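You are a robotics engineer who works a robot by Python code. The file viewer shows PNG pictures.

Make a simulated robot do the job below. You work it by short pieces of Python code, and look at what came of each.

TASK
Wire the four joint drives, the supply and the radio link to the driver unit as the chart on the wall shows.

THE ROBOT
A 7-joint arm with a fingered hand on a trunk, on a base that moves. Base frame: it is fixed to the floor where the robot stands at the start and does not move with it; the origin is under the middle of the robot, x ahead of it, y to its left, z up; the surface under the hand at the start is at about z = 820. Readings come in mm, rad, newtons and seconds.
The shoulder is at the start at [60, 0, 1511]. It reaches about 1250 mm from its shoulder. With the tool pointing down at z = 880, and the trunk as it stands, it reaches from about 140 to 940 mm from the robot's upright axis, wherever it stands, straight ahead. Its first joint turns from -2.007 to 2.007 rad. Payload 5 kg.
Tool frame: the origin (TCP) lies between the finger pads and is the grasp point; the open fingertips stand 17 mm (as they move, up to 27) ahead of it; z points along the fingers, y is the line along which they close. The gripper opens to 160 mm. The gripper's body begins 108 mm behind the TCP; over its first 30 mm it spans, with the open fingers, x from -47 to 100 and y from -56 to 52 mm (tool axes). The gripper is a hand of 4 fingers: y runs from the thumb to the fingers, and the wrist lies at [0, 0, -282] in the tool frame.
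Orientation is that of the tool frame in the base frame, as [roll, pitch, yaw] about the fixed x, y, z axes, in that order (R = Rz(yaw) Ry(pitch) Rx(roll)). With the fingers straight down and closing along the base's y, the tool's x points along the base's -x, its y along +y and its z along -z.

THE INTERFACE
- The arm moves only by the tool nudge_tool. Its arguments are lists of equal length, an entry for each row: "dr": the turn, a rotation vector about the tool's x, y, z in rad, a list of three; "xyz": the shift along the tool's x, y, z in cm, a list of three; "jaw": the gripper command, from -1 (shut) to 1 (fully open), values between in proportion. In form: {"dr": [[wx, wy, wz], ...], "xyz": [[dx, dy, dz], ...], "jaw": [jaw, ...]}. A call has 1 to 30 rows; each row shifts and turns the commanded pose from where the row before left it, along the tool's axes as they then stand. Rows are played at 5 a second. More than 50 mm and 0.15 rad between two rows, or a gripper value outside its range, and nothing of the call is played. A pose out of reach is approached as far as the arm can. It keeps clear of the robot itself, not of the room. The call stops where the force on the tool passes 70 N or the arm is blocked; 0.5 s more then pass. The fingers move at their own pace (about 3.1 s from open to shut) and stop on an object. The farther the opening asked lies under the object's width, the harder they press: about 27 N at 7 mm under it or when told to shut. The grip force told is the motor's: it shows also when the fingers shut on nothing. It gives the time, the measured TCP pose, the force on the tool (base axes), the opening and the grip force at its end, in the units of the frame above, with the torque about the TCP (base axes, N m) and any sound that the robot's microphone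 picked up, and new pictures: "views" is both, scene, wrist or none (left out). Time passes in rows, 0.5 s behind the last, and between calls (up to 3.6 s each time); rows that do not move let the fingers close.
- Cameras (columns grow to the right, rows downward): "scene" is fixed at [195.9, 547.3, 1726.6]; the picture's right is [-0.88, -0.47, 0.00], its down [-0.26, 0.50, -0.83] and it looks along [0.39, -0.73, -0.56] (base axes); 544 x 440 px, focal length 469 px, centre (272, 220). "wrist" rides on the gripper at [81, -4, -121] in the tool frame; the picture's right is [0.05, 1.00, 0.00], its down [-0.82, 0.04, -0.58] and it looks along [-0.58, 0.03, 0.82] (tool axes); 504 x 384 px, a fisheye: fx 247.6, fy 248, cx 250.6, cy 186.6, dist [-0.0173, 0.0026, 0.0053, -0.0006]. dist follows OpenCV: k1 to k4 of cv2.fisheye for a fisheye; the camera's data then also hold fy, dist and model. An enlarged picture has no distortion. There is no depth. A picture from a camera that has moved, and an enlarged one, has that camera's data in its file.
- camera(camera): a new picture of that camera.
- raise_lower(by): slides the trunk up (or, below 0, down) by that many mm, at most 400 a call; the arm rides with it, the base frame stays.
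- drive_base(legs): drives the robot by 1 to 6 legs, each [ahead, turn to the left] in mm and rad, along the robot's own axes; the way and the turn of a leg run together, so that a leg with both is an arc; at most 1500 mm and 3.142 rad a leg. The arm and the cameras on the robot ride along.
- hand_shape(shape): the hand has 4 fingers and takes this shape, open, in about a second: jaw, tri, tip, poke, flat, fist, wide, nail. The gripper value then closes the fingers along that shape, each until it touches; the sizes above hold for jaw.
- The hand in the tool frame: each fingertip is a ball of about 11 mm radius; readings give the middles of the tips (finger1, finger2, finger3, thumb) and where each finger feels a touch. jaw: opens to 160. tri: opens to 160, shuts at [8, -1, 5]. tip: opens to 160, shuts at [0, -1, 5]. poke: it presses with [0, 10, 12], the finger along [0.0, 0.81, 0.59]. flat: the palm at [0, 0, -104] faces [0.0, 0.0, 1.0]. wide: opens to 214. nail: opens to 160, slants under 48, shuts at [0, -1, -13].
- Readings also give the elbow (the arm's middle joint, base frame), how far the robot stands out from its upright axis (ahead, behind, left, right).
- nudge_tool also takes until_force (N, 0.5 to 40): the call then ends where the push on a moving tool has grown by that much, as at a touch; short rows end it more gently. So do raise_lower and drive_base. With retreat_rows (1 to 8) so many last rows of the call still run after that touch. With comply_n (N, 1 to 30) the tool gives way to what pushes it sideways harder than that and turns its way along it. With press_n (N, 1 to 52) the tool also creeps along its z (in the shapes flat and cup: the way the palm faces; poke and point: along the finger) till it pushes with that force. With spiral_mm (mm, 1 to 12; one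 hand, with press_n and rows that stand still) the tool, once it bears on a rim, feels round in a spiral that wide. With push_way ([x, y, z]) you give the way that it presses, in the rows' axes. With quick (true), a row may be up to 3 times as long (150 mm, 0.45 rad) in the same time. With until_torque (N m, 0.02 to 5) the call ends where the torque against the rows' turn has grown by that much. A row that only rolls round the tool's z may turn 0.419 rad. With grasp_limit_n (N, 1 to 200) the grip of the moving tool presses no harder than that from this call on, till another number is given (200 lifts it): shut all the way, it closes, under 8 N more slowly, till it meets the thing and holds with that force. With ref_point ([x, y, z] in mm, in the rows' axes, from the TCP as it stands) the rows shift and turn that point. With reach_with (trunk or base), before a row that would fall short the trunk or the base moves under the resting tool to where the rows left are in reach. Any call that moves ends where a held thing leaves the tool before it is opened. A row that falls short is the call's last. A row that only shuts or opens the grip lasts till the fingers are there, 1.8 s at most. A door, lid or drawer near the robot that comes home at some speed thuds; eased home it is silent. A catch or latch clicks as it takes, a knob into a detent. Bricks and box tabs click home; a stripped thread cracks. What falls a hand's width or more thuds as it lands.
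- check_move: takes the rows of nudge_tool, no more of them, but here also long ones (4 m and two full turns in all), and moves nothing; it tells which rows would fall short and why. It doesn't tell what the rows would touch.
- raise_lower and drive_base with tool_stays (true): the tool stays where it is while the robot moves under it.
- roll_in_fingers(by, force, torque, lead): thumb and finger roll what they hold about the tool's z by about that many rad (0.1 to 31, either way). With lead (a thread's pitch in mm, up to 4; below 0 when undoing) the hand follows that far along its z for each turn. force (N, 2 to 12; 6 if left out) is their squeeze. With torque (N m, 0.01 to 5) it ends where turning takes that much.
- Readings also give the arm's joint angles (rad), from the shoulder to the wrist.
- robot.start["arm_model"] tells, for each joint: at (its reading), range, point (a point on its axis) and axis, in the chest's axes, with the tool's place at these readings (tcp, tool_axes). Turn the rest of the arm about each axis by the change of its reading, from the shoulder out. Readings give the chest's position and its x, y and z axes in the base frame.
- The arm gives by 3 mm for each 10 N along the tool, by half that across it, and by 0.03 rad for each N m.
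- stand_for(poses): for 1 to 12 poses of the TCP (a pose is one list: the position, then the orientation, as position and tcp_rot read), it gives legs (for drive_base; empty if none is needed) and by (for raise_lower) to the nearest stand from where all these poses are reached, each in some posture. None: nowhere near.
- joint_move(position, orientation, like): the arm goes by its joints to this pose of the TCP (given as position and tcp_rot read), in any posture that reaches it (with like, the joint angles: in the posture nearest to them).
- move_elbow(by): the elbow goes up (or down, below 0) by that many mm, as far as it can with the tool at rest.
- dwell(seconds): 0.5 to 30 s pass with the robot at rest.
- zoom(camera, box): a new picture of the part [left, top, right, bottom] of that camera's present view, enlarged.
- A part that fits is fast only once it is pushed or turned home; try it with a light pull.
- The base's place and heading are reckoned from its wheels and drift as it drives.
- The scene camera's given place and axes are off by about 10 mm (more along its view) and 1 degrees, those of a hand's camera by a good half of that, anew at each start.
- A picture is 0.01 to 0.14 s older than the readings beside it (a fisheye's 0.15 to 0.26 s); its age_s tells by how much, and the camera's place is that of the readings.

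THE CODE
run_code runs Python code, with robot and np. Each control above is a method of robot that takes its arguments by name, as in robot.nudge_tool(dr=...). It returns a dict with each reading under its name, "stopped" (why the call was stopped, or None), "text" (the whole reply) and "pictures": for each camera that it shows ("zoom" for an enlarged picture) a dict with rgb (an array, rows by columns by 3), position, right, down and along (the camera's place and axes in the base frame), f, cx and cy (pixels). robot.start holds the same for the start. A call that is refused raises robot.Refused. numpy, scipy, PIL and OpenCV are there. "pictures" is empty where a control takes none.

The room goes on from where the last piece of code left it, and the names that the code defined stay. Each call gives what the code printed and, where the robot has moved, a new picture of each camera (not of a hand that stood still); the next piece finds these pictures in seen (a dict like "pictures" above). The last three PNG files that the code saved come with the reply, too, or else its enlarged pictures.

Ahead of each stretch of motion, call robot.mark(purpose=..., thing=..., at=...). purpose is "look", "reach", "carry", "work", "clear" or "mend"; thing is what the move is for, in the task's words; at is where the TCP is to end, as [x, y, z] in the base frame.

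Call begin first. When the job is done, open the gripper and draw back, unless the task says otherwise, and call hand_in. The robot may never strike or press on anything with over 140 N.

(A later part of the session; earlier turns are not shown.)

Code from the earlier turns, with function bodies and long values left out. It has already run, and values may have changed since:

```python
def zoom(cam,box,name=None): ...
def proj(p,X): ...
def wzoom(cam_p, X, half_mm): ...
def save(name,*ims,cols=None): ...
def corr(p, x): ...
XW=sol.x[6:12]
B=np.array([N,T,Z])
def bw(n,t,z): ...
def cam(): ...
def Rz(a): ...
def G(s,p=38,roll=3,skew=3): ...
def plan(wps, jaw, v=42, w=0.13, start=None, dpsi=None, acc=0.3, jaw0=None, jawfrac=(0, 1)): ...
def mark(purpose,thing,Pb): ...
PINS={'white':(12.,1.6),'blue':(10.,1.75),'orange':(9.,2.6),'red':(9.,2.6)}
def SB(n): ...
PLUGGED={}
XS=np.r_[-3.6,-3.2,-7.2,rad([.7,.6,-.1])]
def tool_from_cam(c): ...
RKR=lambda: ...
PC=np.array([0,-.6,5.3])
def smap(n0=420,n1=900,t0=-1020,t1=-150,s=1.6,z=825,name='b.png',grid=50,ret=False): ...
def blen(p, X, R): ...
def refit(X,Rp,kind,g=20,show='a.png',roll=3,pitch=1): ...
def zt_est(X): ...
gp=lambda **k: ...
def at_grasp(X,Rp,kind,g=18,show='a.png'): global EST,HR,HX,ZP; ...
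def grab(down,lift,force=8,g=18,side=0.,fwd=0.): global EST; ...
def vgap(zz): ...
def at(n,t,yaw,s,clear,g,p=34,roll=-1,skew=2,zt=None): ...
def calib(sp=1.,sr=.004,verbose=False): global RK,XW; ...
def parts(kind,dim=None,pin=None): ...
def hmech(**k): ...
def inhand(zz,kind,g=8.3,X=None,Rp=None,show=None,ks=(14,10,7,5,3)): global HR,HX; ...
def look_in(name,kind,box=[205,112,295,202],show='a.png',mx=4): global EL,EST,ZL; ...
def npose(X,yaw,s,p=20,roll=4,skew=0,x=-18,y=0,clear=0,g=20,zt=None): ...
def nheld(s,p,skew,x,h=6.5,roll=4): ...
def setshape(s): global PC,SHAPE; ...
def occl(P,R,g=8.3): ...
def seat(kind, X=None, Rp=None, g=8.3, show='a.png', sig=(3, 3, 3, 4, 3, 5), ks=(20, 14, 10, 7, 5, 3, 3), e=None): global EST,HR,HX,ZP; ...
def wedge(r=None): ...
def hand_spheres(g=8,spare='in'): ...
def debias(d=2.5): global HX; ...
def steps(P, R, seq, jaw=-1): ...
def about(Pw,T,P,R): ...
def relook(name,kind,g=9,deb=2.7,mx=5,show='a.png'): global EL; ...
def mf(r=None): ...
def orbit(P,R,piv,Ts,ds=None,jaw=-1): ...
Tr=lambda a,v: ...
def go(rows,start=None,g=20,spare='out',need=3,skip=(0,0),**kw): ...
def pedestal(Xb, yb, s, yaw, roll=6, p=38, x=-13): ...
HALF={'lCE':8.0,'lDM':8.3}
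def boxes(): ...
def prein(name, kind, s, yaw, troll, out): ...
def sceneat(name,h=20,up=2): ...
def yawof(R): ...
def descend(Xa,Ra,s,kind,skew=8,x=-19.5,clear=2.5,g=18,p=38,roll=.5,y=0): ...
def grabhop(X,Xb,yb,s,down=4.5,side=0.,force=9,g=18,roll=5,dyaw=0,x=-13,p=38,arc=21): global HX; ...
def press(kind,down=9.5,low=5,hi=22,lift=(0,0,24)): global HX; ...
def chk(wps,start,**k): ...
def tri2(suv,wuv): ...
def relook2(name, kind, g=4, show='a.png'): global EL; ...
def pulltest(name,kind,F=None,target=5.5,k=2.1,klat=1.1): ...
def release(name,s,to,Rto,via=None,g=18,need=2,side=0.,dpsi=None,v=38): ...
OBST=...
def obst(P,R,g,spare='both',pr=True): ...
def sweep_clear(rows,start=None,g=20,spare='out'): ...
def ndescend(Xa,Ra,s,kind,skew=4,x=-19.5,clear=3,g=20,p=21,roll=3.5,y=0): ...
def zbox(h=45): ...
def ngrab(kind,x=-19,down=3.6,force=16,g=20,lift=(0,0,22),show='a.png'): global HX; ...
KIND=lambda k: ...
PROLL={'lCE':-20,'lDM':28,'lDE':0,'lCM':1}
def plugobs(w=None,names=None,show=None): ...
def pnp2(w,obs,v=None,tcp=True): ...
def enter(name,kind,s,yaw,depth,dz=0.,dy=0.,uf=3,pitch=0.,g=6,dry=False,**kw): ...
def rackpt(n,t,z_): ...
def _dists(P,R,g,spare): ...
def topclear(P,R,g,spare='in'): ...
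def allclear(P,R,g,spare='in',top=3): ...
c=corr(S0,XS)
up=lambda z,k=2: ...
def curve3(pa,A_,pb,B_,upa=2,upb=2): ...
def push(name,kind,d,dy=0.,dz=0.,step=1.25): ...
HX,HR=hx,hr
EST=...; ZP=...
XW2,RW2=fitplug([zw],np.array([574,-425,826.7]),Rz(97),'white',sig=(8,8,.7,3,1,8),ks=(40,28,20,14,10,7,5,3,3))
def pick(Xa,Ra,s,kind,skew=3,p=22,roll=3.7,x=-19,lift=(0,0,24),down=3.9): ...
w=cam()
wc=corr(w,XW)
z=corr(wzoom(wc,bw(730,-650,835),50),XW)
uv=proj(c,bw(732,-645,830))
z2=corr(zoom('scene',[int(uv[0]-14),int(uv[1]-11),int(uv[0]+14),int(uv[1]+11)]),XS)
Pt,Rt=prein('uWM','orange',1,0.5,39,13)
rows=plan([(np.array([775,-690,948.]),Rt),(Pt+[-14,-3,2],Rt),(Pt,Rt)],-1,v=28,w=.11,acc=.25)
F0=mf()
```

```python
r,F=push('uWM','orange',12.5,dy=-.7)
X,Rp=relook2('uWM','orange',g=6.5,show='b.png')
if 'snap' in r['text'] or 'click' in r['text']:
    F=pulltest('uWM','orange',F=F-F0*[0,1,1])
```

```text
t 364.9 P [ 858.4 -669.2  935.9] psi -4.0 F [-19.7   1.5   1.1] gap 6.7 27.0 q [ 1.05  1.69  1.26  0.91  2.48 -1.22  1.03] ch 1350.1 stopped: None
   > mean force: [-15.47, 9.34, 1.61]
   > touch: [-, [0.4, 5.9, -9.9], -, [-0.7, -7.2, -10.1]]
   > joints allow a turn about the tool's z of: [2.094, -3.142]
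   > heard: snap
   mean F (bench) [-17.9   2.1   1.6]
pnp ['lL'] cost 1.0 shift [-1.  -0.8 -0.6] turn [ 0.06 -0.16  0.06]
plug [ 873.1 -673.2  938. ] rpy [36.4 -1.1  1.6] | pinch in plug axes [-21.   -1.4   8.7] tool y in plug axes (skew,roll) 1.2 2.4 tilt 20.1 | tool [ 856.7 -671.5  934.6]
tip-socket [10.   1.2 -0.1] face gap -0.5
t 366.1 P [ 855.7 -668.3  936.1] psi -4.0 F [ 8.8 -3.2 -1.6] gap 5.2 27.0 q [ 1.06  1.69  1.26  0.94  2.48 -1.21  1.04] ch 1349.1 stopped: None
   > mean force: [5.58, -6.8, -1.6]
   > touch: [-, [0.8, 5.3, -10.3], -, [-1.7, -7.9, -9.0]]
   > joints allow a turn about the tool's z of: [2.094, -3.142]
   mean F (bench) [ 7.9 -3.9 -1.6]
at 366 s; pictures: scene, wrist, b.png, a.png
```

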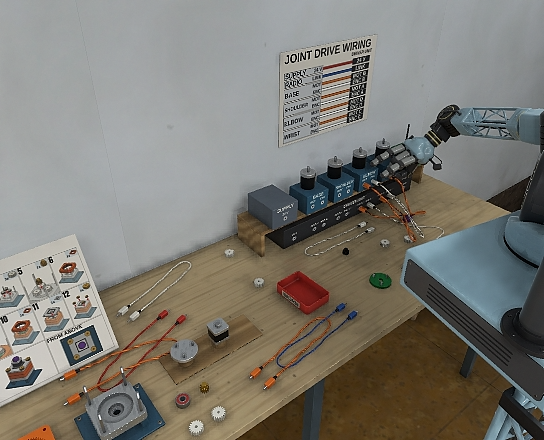

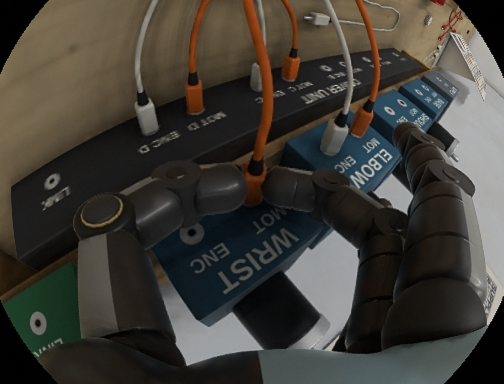

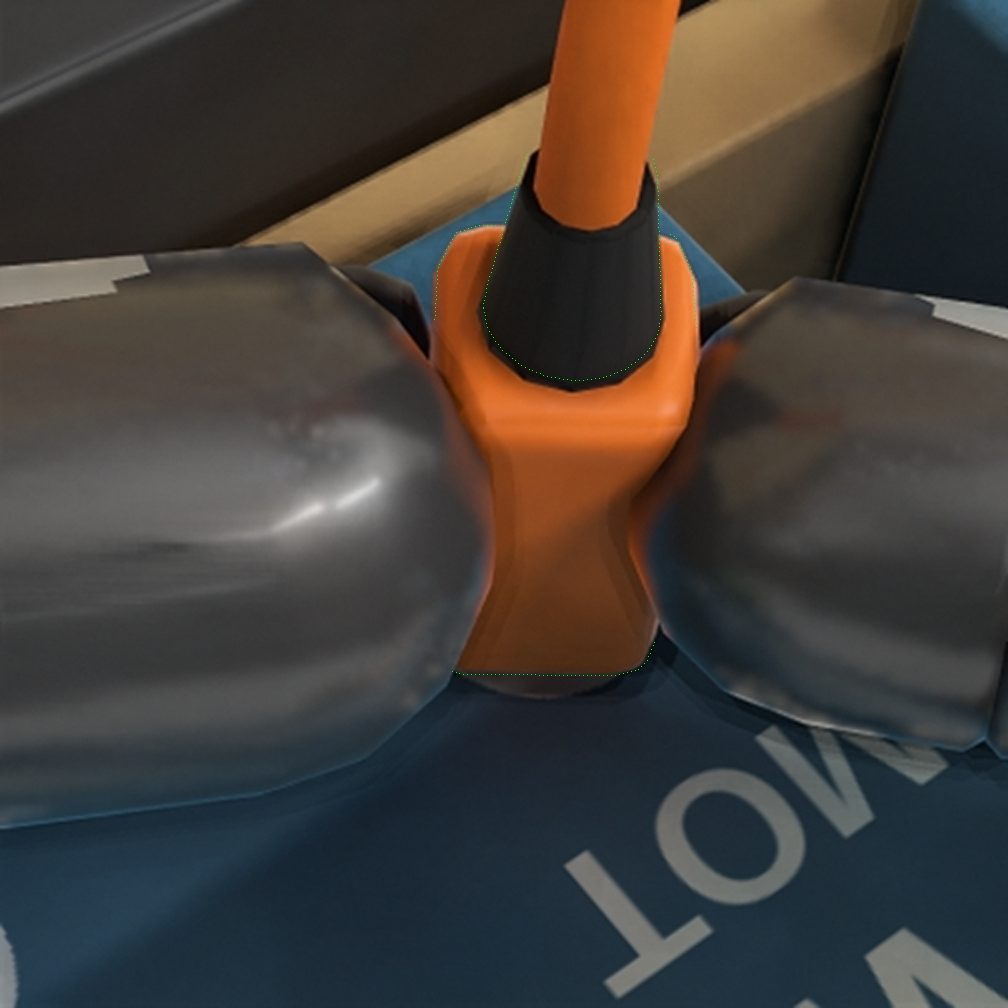

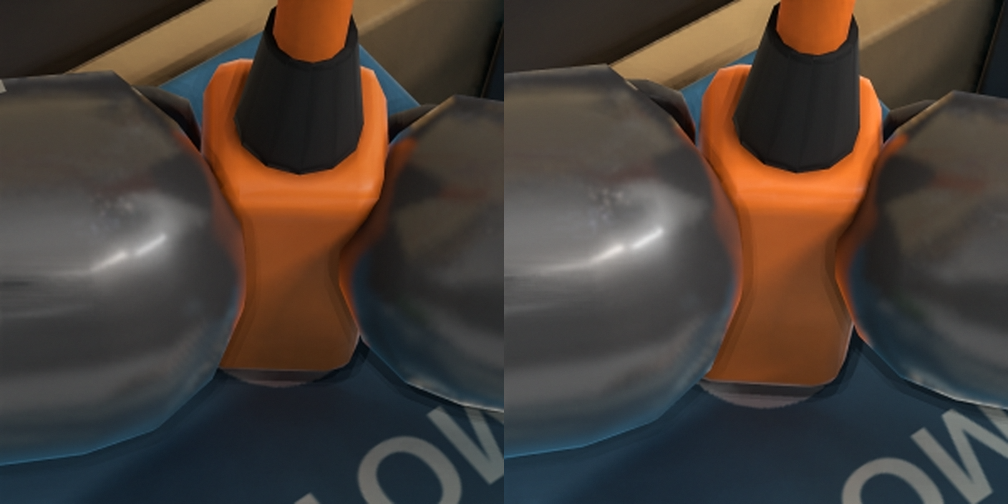

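```python
PLUGGED['uWM']='O3';HALF['uWM']=8.5;PROLL['uWM']=36;OBST['cap']=(734,-645,15.5,22)
THING='white plug for WRIST ENC'
X=XW2.copy();P,R=npose(X,96,1,p=22,roll=3.7,skew=3,x=-19.5,clear=42,g=20)
r=release('uWM',1,P,R,via=[(np.array([788,-688,995.]),Rz(6)@G(1,20,22,0)),(np.array([660,-560,975.]),Rz(60)@G(1,15,5,0))],dpsi='short',v=40)
def lookplug(X,yaw,kind,show='b.png'):
    global ZP,EST,wc
    w=cam();wc=corr(w,XW);EST=tool_from_cam(wc);ZP=corr(wzoom(wc,B.T@(X-13*Rz(yaw)[:,0]),38),XW)
    return refit(np.r_[X[:2],826.6],Rz(yaw),kind,show=show)
if r:
    Xa,Ra=lookplug(X,96,'white')
    save('c.png',up(sceneat('uWM')))
```

```text
path clearance [-3, -2, 6, 18, 40, 61, 76, 85, 90, 95, 102, 109, 116, 119, 123, 128, 119, 95, 69, 51, 42] things min 58 at row 20
t 370.8 P [ 574.4 -440.3  861.3] psi 98.6 F [-0.7 -0.3  1.8] gap 19.7 0.0 q [ 1.29  1.52  1.04  1.97  1.84 -1.03  0.15] ch 1352.1 stopped: None
   > joints allow a turn about the tool's z of: [3.491, -3.142]
plug [ 575.5 -424.4  826. ] rpy [ 0.1 -0.  95.8] z by length 830.6 tool z cam/read 860.4 861.3
at 371 s; pictures: scene, wrist, b.png, c.png
```

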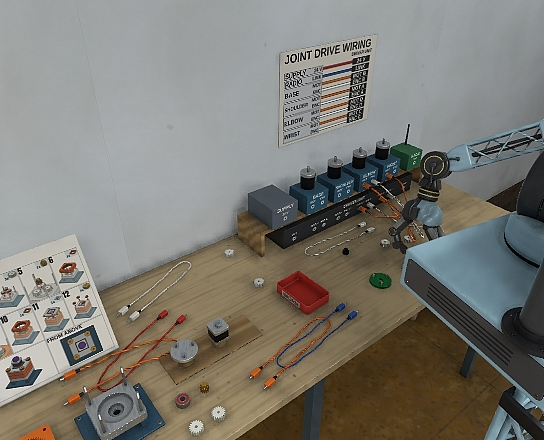

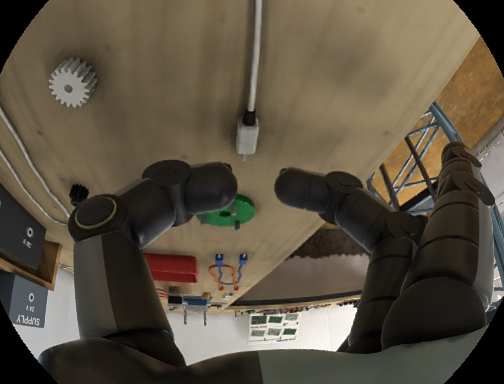

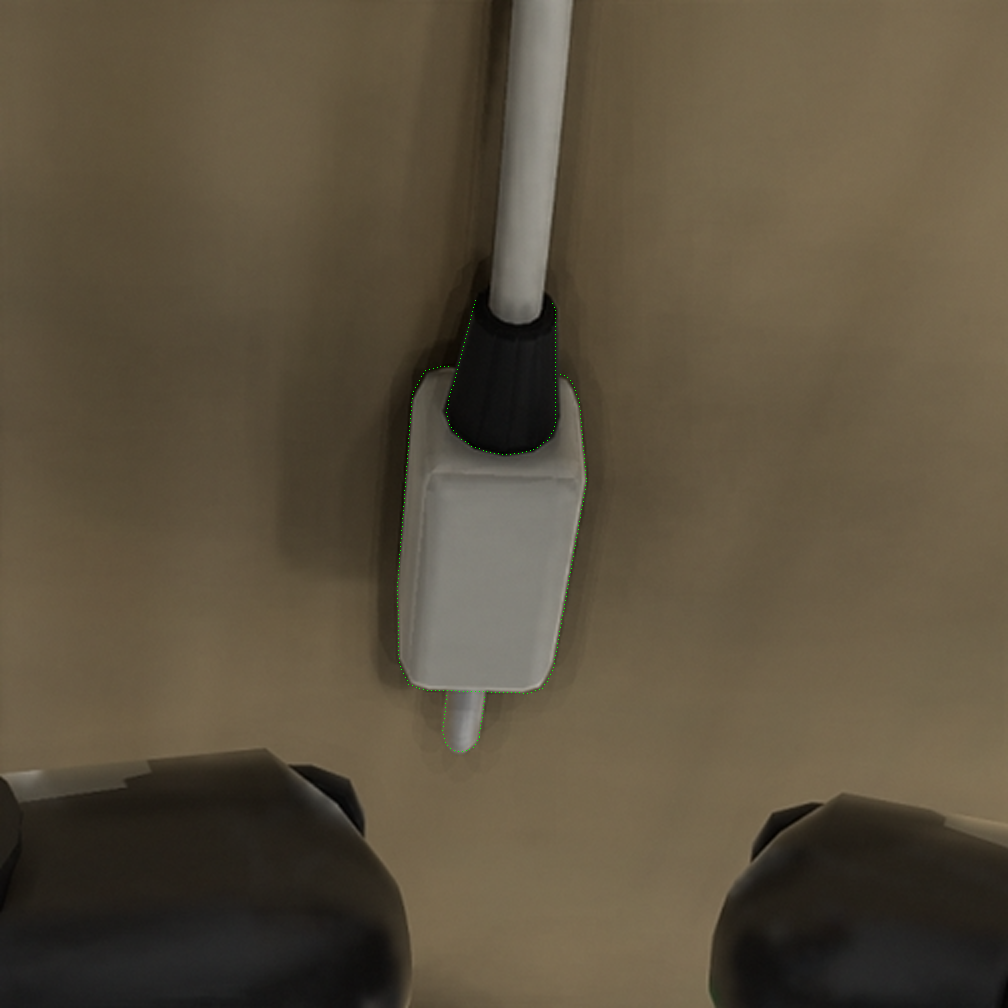

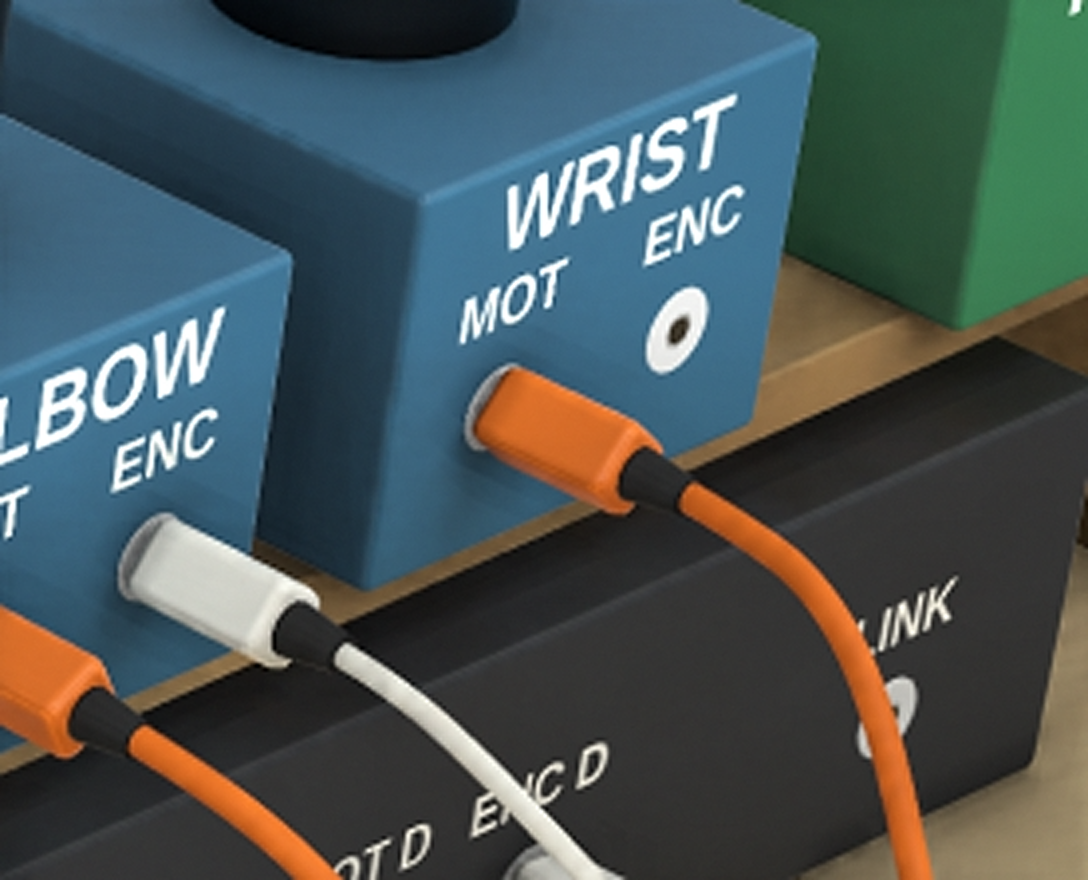

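```python
def pick(Xa,Ra,s,kind,skew=3,p=22,roll=3.7,x=-19,lift=(0,0,24),down=3.9):
    Xa=Xa.copy();Xa[2]=826.6
    X,Rp=ndescend(Xa,Ra,s,kind,skew=skew,p=p,roll=roll,x=x-.3)
    pc=HR.T@(PC-HX)
    if abs(pc[0]-x)>3.5 or abs(pc[1])>3 or not 7.5<pc[2]<13.5: print('CHECK before closing');return
    X,Rp=ngrab(kind,x=x,down=down+(pc[2]-9.8)*.7,lift=lift);return X,Rp
pick(Xa,Ra,1,'white',x=-18.5,lift=(0,-6,24))
```

```text
path clearance [34, 21, 9, 3] things min 29 at row 3
t 371.9 P [ 574.6 -437.5  825.3] psi 97.9 F [ 0.3  0.1 -0.2] gap 19.6 0.2 q [ 1.27  1.56  0.99  1.94  1.8  -0.99  0.15] ch 1352.1 stopped: None
   > joints allow a turn about the tool's z of: [3.491, -3.142]
plug [ 575.1 -425.9  825.2] rpy [ 1.4  0.6 95.7] | pinch in plug axes [-17.3   0.5  11.6] tool y in plug axes (skew,roll) 3.2 2.3 tilt 22.2 | tool [ 574.4 -438.3  824.7]
t 374.9 P [ 575.  -445.5  844.5] psi 97.9 F [-1.1  0.7  0.5] gap 7.9 7.3 q [ 1.29  1.54  1.02  1.95  1.84 -1.02  0.14] ch 1347.1 stopped: None
   > touch: [-, [0.3, 5.4, -11.9], -, [0.3, -8.2, -12.6]]
   > joints allow a turn about the tool's z of: [3.491, -3.142]
   wedge: f2 x 2 z 1 deg (r 8.6) | th x 5 z 6 deg (r 10.2)
plug [ 574.  -430.7  849.6] rpy [ 1.3 -0.1 96.9] | pinch in plug axes [-20.8  -0.2   7.4] tool y in plug axes (skew,roll) 1.8 2.5 tilt 21.8 | tool [ 574.8 -446.6  844.7]
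at 375 s; pictures: scene, wrist, a.png
```

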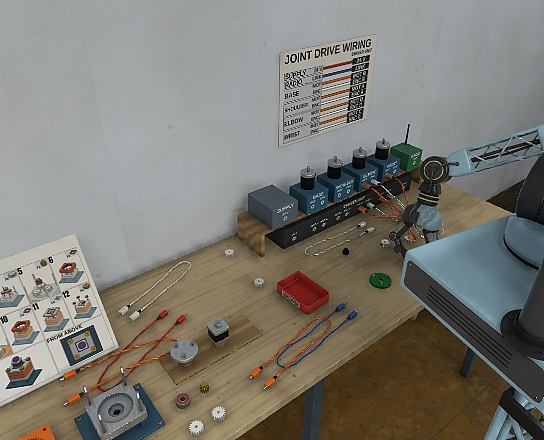

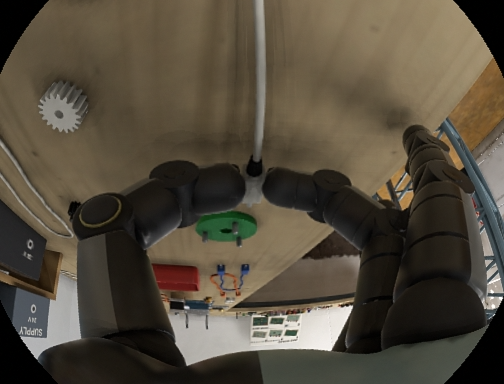

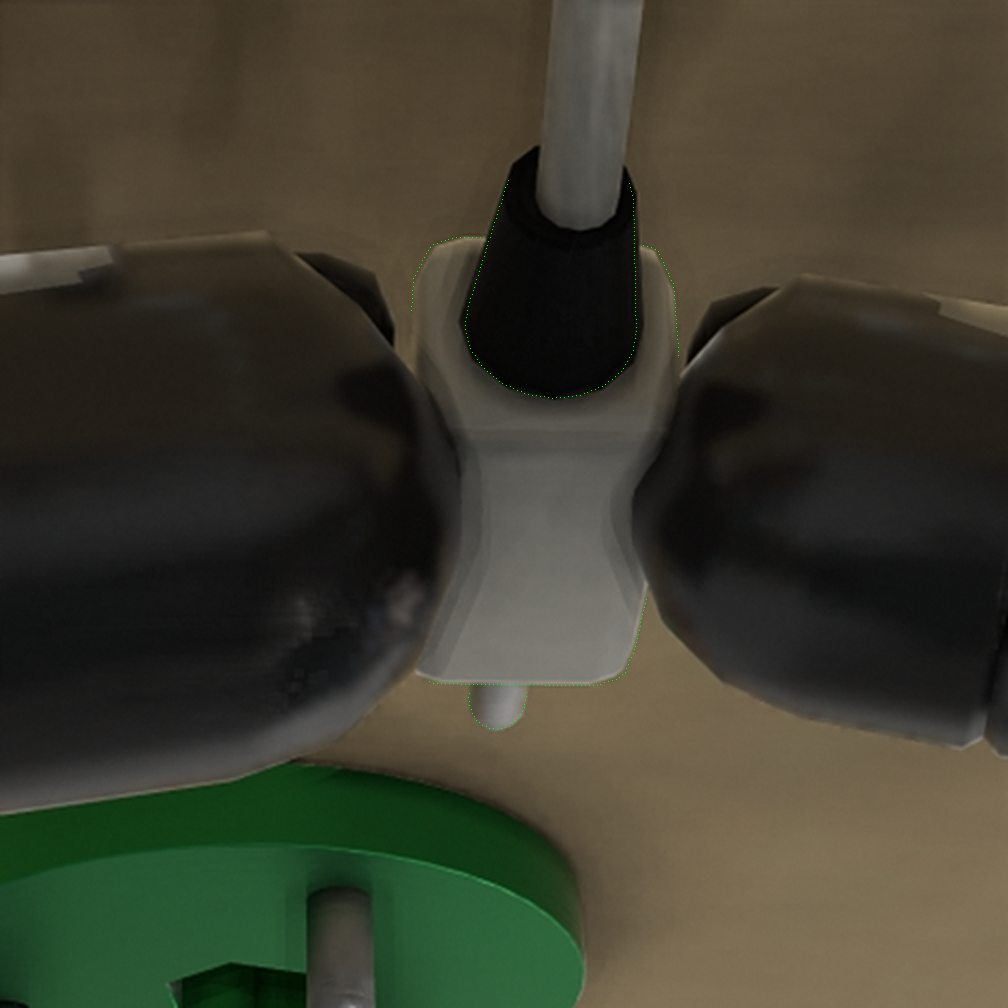

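```python
Pt,Rt=prein('uWE','white',1,0.5,35,13);print(Pt,allclear(Pt,Rt,7,'in'))
rows=plan([(np.array([570,-505,905.]),Rz(95)@G(1,22,6,2)),(np.array([595,-600,985.]),Rz(70)@G(1,22,12,2)),(np.array([700,-685,990.]),Rz(22)@G(1,22,26,2)),(np.array([785,-712,955.]),Rt),(Pt+[-14,0,3],Rt),(Pt,Rt)],-1,v=30,w=.11,acc=.22,dpsi='short')
mark('carry',THING,Pt)
r=go(rows,g=7,spare='in',need=2,skip=(1,0),grasp_limit_n=27);wedge();F0=mf()
X,Rp=relook('uWE','white',g=6.5,deb=1.0)
smap(520,900,-900,-450,2.4,825,'b.png')
```

```text
[ 829.7 -712.7  934.8] spare/drv-180 15.6, sparenail/drv-60 15.8, spare/drv-60 19.2
path clearance [8, 18, 32, 52, 73, 96, 118, 138, 152, 159, 162, 160, 155, 151, 148, 142, 134, 126, 117, 105, 90, 66, 46, 31, 20, 16] things min 48 at row 0
t 380.6 P [ 829.2 -713.5  933.8] psi -5.0 F [-0.6 -0.5  0. ] gap 6.5 12.0 q [ 1.11  1.64  1.2   0.96  2.5  -1.15  1.  ] ch 1351.3 stopped: None
   > touch: [-, [0.0, 6.1, -11.6], -, [0.1, -6.7, -11.9]]
   > joints allow a turn about the tool's z of: [2.094, -4.014]
   wedge: f2 x 2 z 3 deg (r 7.1) | th x 3 z 13 deg (r 10.2)
   mean F (bench) [-0.6 -0.5  0. ]
pnp ['lL', 'uWE'] cost 0.8 shift [-1.  -0.5  0.8] turn [-0.01 -0.07  0.13]
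plug [ 844.8 -716.6  937.9] rpy [33.1 -0.4 -0.3] | pinch in plug axes [-20.8  -0.5   7.6] tool y in plug axes (skew,roll) 2.0 2.1 tilt 21.2 | tool [ 828.8 -713.3  934.1]
tip-socket [-14.7  -0.9   0. ] face gap 28.6
at 381 s; pictures: scene, wrist, a.png, b.png
```

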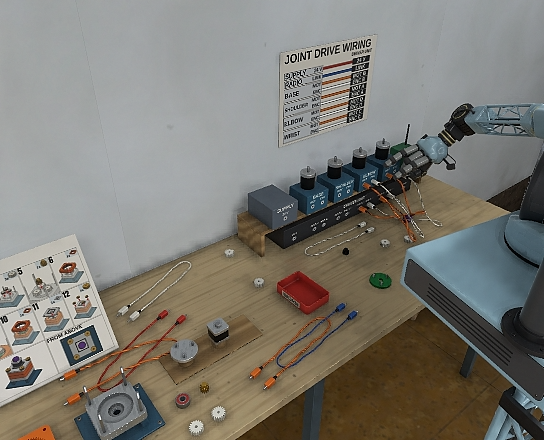

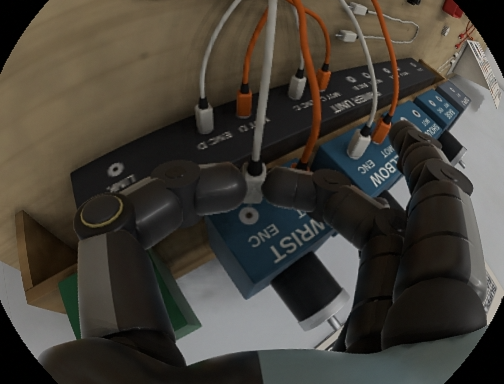

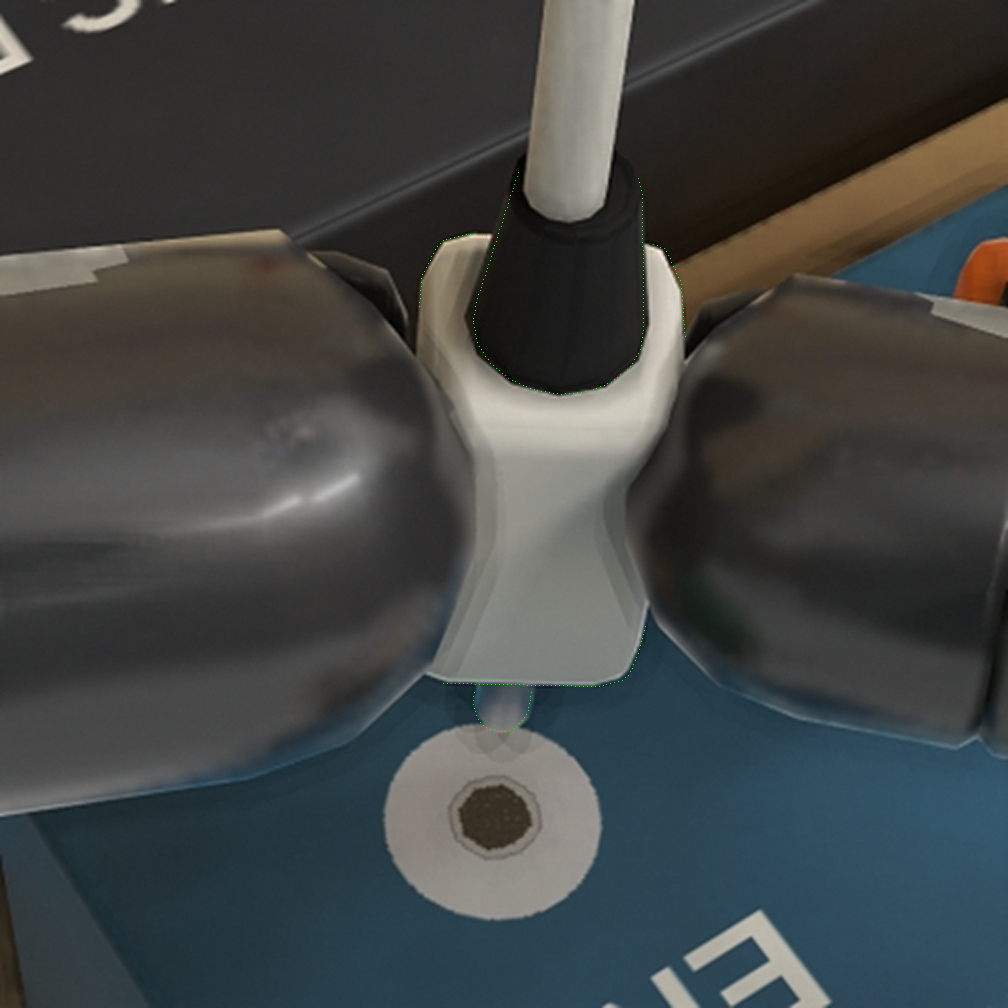

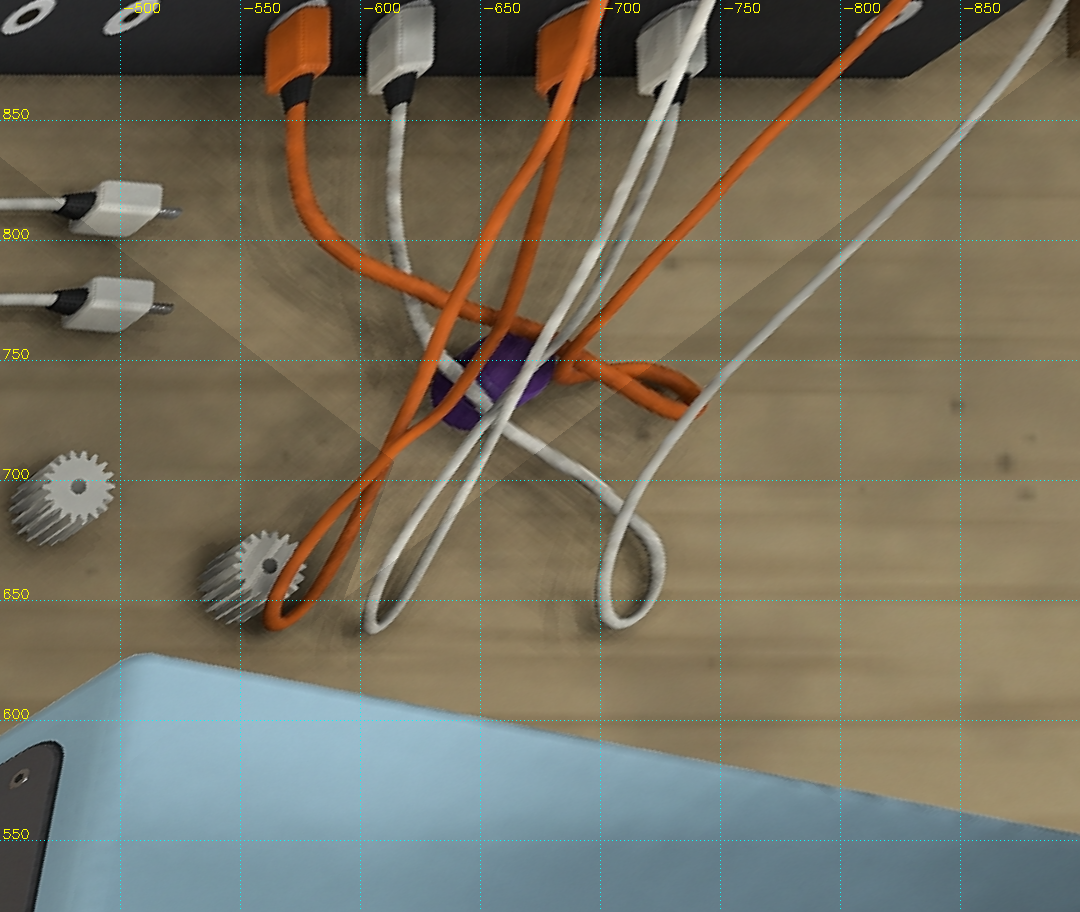

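```python
def plugin(name,kind,s,yaw=0.2,g=6.5,extra=6.2,dy=-.6):
    L=PINS[kind][0]
    r=enter(name,kind,s,yaw,L-1,uf=4.5,g=g)
    X,Rp=relook2(name,kind,g=g,show='c.png');fg=(SB(name)-X)@RKR()[:,0];tip=X+L*Rp[:,0]-SB(name)
    if L-fg<2.8 or np.hypot(tip[1],tip[2])>1.8 or abs(yawof(RKR().T@Rp))>3: print('CHECK: not inside');return
    r,F=push(name,kind,fg+extra,dy=dy*s)
    X,Rp=relook2(name,kind,g=g,show='b.png')
    if 'snap' in r['text'] or 'click' in r['text']:
        F=pulltest(name,kind,F=F-F0*[0,1,1],target=5.);return True
plugin('uWE','white',1)
```

```text
at the mouth: th/drv-180 8.1, spare/drv-180 8.8, sparenail/drv-60 9.2 | home: th/drv-180 7.1, spare/drv-180 8.8, thnail/drv-180 8.8
t 383.8 P [ 848.9 -713.1  934.3] psi -4.8 F [1.6 0.9 0.1] gap 6.4 27.0 q [ 1.07  1.67  1.24  0.9   2.46 -1.19  1.02] ch 1350.8 stopped: stopped in row 14: the force on the tool changed by as much as was asked; the commanded pose now lies on the row's line, as far along as the tool got
   > touch: [-, [-0.5, 6.5, -10.9], -, [0.3, -7.1, -11.7]]
   > joints allow a turn about the tool's z of: [2.094, -4.014]
   > stopped in row 14: the force on the tool changed by as much as was asked; the commanded pose now lies on the row's line, as far along as the tool got
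   mean F (bench) [1.6 0.9 0.1]
   wedge: f2 x -2 z 9 deg (r 6.8) | th x 1 z 18 deg (r 10.8)
pnp ['lL'] cost 0.5 shift [-0.7 -0.3 -0.6] turn [ 0.08 -0.09  0.04]
plug [ 864.2 -716.2  938.1] rpy [32.9 -0.5  0.7] | pinch in plug axes [-20.6  -0.6   7.1] tool y in plug axes (skew,roll) 1.0 1.9 tilt 21.2 | tool [ 848.5 -713.1  933.7]
tip-socket [ 5.6  0.1 -0.1] face gap 8.3
t 386.7 P [ 858.2 -714.1  936. ] psi -4.8 F [-12.9   3.9   1.8] gap 6.9 27.0 q [ 1.04  1.68  1.25  0.85  2.46 -1.2   1.01] ch 1349.4 stopped: None
   > mean force: [-10.42, 8.62, 1.57]
   > touch: [-, [-0.1, 6.2, -9.7], -, [1.7, -7.2, -11.9]]
   > joints allow a turn about the tool's z of: [2.094, -4.014]
   > heard: snap
   mean F (bench) [-13.1   3.6   1.6]
pnp ['lL'] cost 0.2 shift [-0.3 -0.6 -0.2] turn [ 0.01 -0.09 -0.01]
plug [ 872.9 -717.1  938.1] rpy [33.9 -0.4  0.2] | pinch in plug axes [-20.   -0.9   7.1] tool y in plug axes (skew,roll) 1.5 0.9 tilt 21.2 | tool [ 857.8 -714.2  933.5]
tip-socket [14.3 -0.9 -0.2] face gap -0.4
t 387.8 P [ 856.8 -711.2  934.4] psi -4.9 F [ 6.  -3.3 -1.2] gap 6.1 27.1 q [ 1.05  1.67  1.24  0.88  2.46 -1.19  1.02] ch 1350.3 stopped: None
   > mean force: [3.25, -5.58, -0.42]
   > touch: [-, [1.0, 5.4, -10.8], -, [-1.1, -8.0, -10.5]]
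   > joints allow a turn about the tool's z of: [2.094, -4.014]
   mean F (bench) [ 5.3 -3.8 -0.4]
at 388 s; pictures: scene, wrist, c.png, b.png, a.png
```

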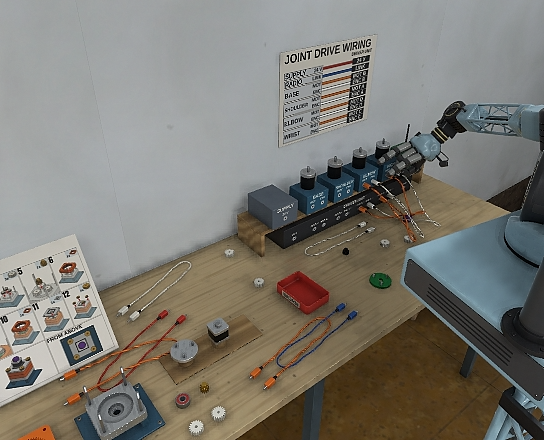

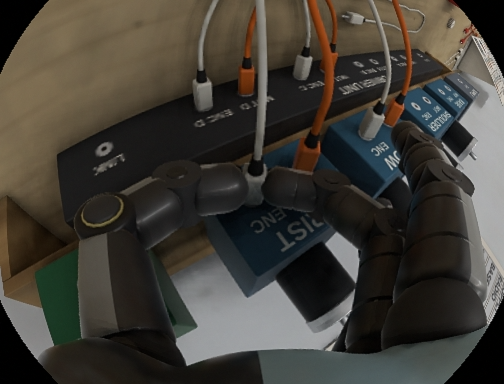

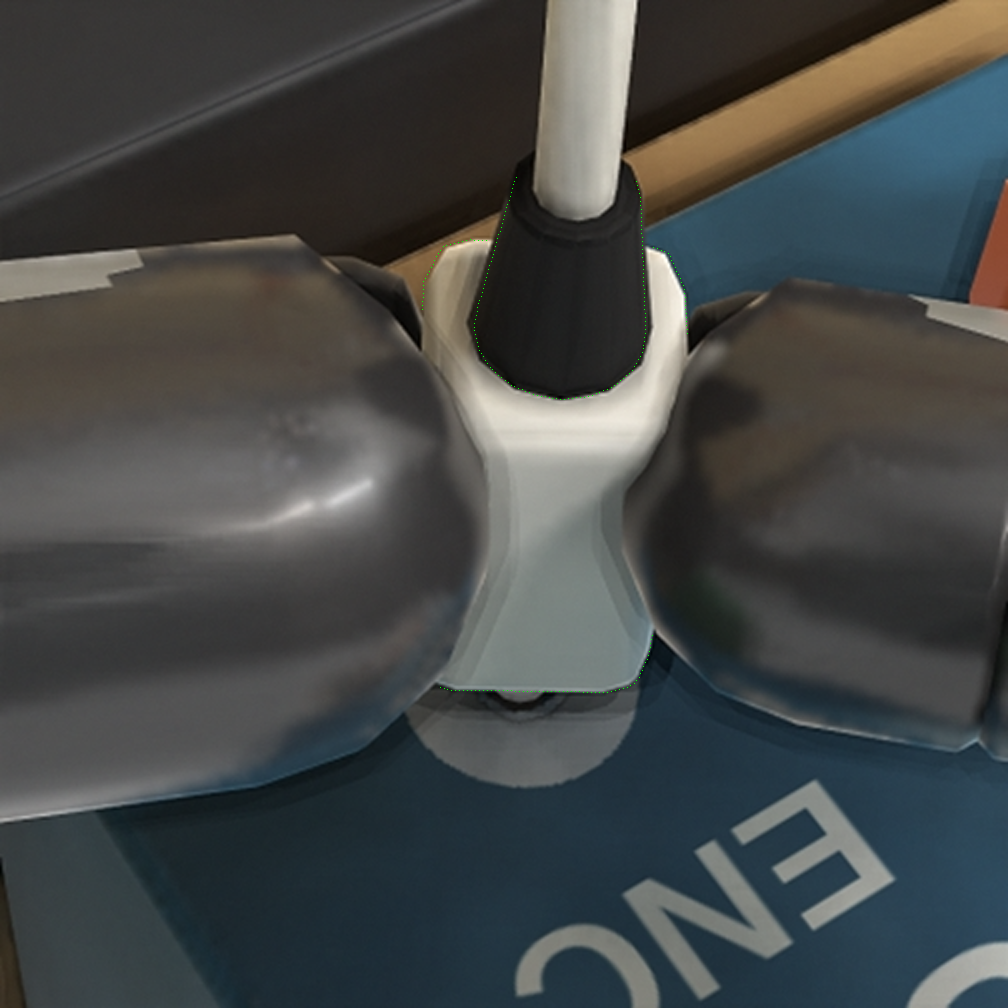

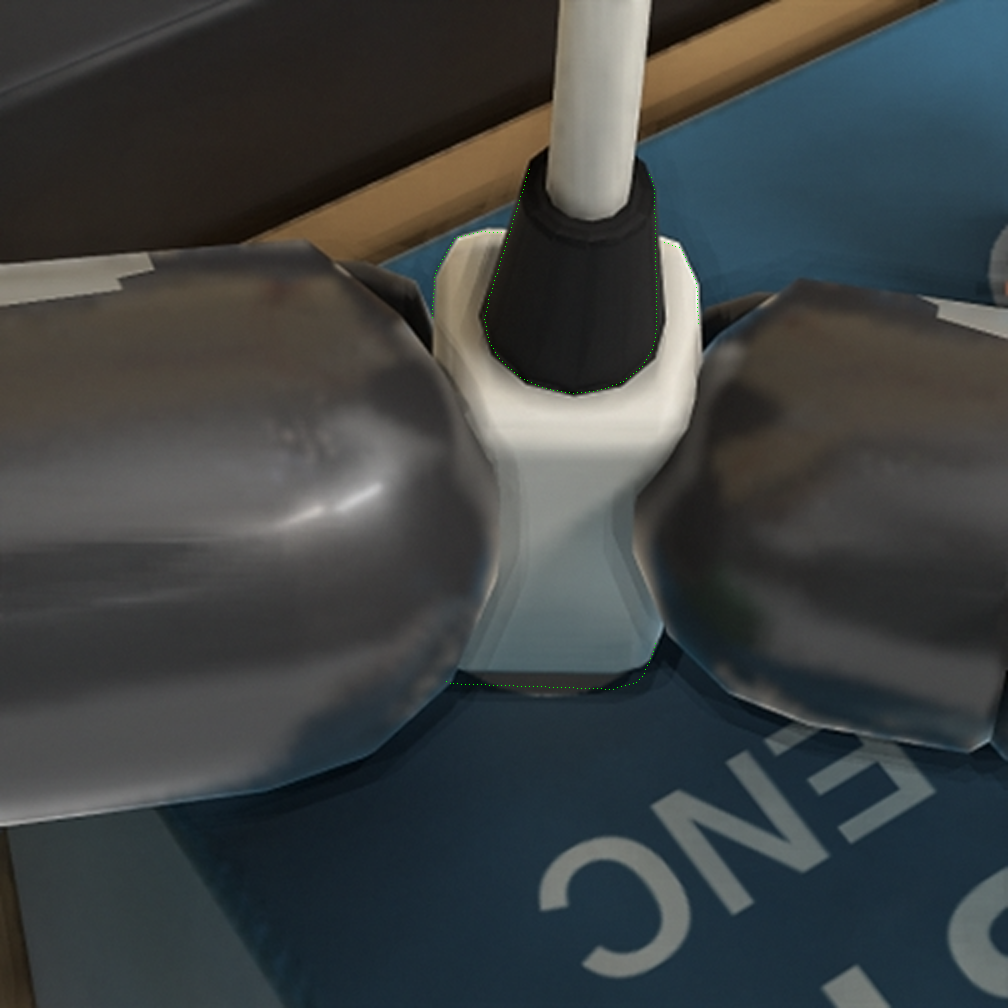

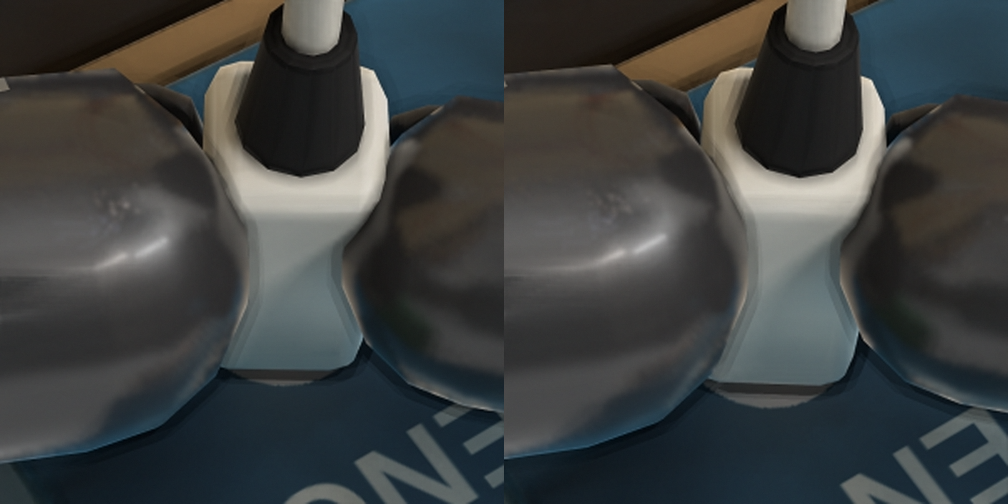

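```python
PLUGGED['uWE']='W2';HALF['uWE']=8.5;PROLL['uWE']=34
smap(420,1000,-560,180,2.0,824,'b.png')
smap(420,1030,0,720,2.0,824,'c.png')
uv=proj(c,bw(540,0,824));z2=corr(zoom('scene',[int(uv[0]-60),int(uv[1]-50),int(uv[0]+60),int(uv[1]+46)]),XS);save('a.png',up(z2))
```

```text
at 388 s; pictures: b.png, c.png, a.png
```

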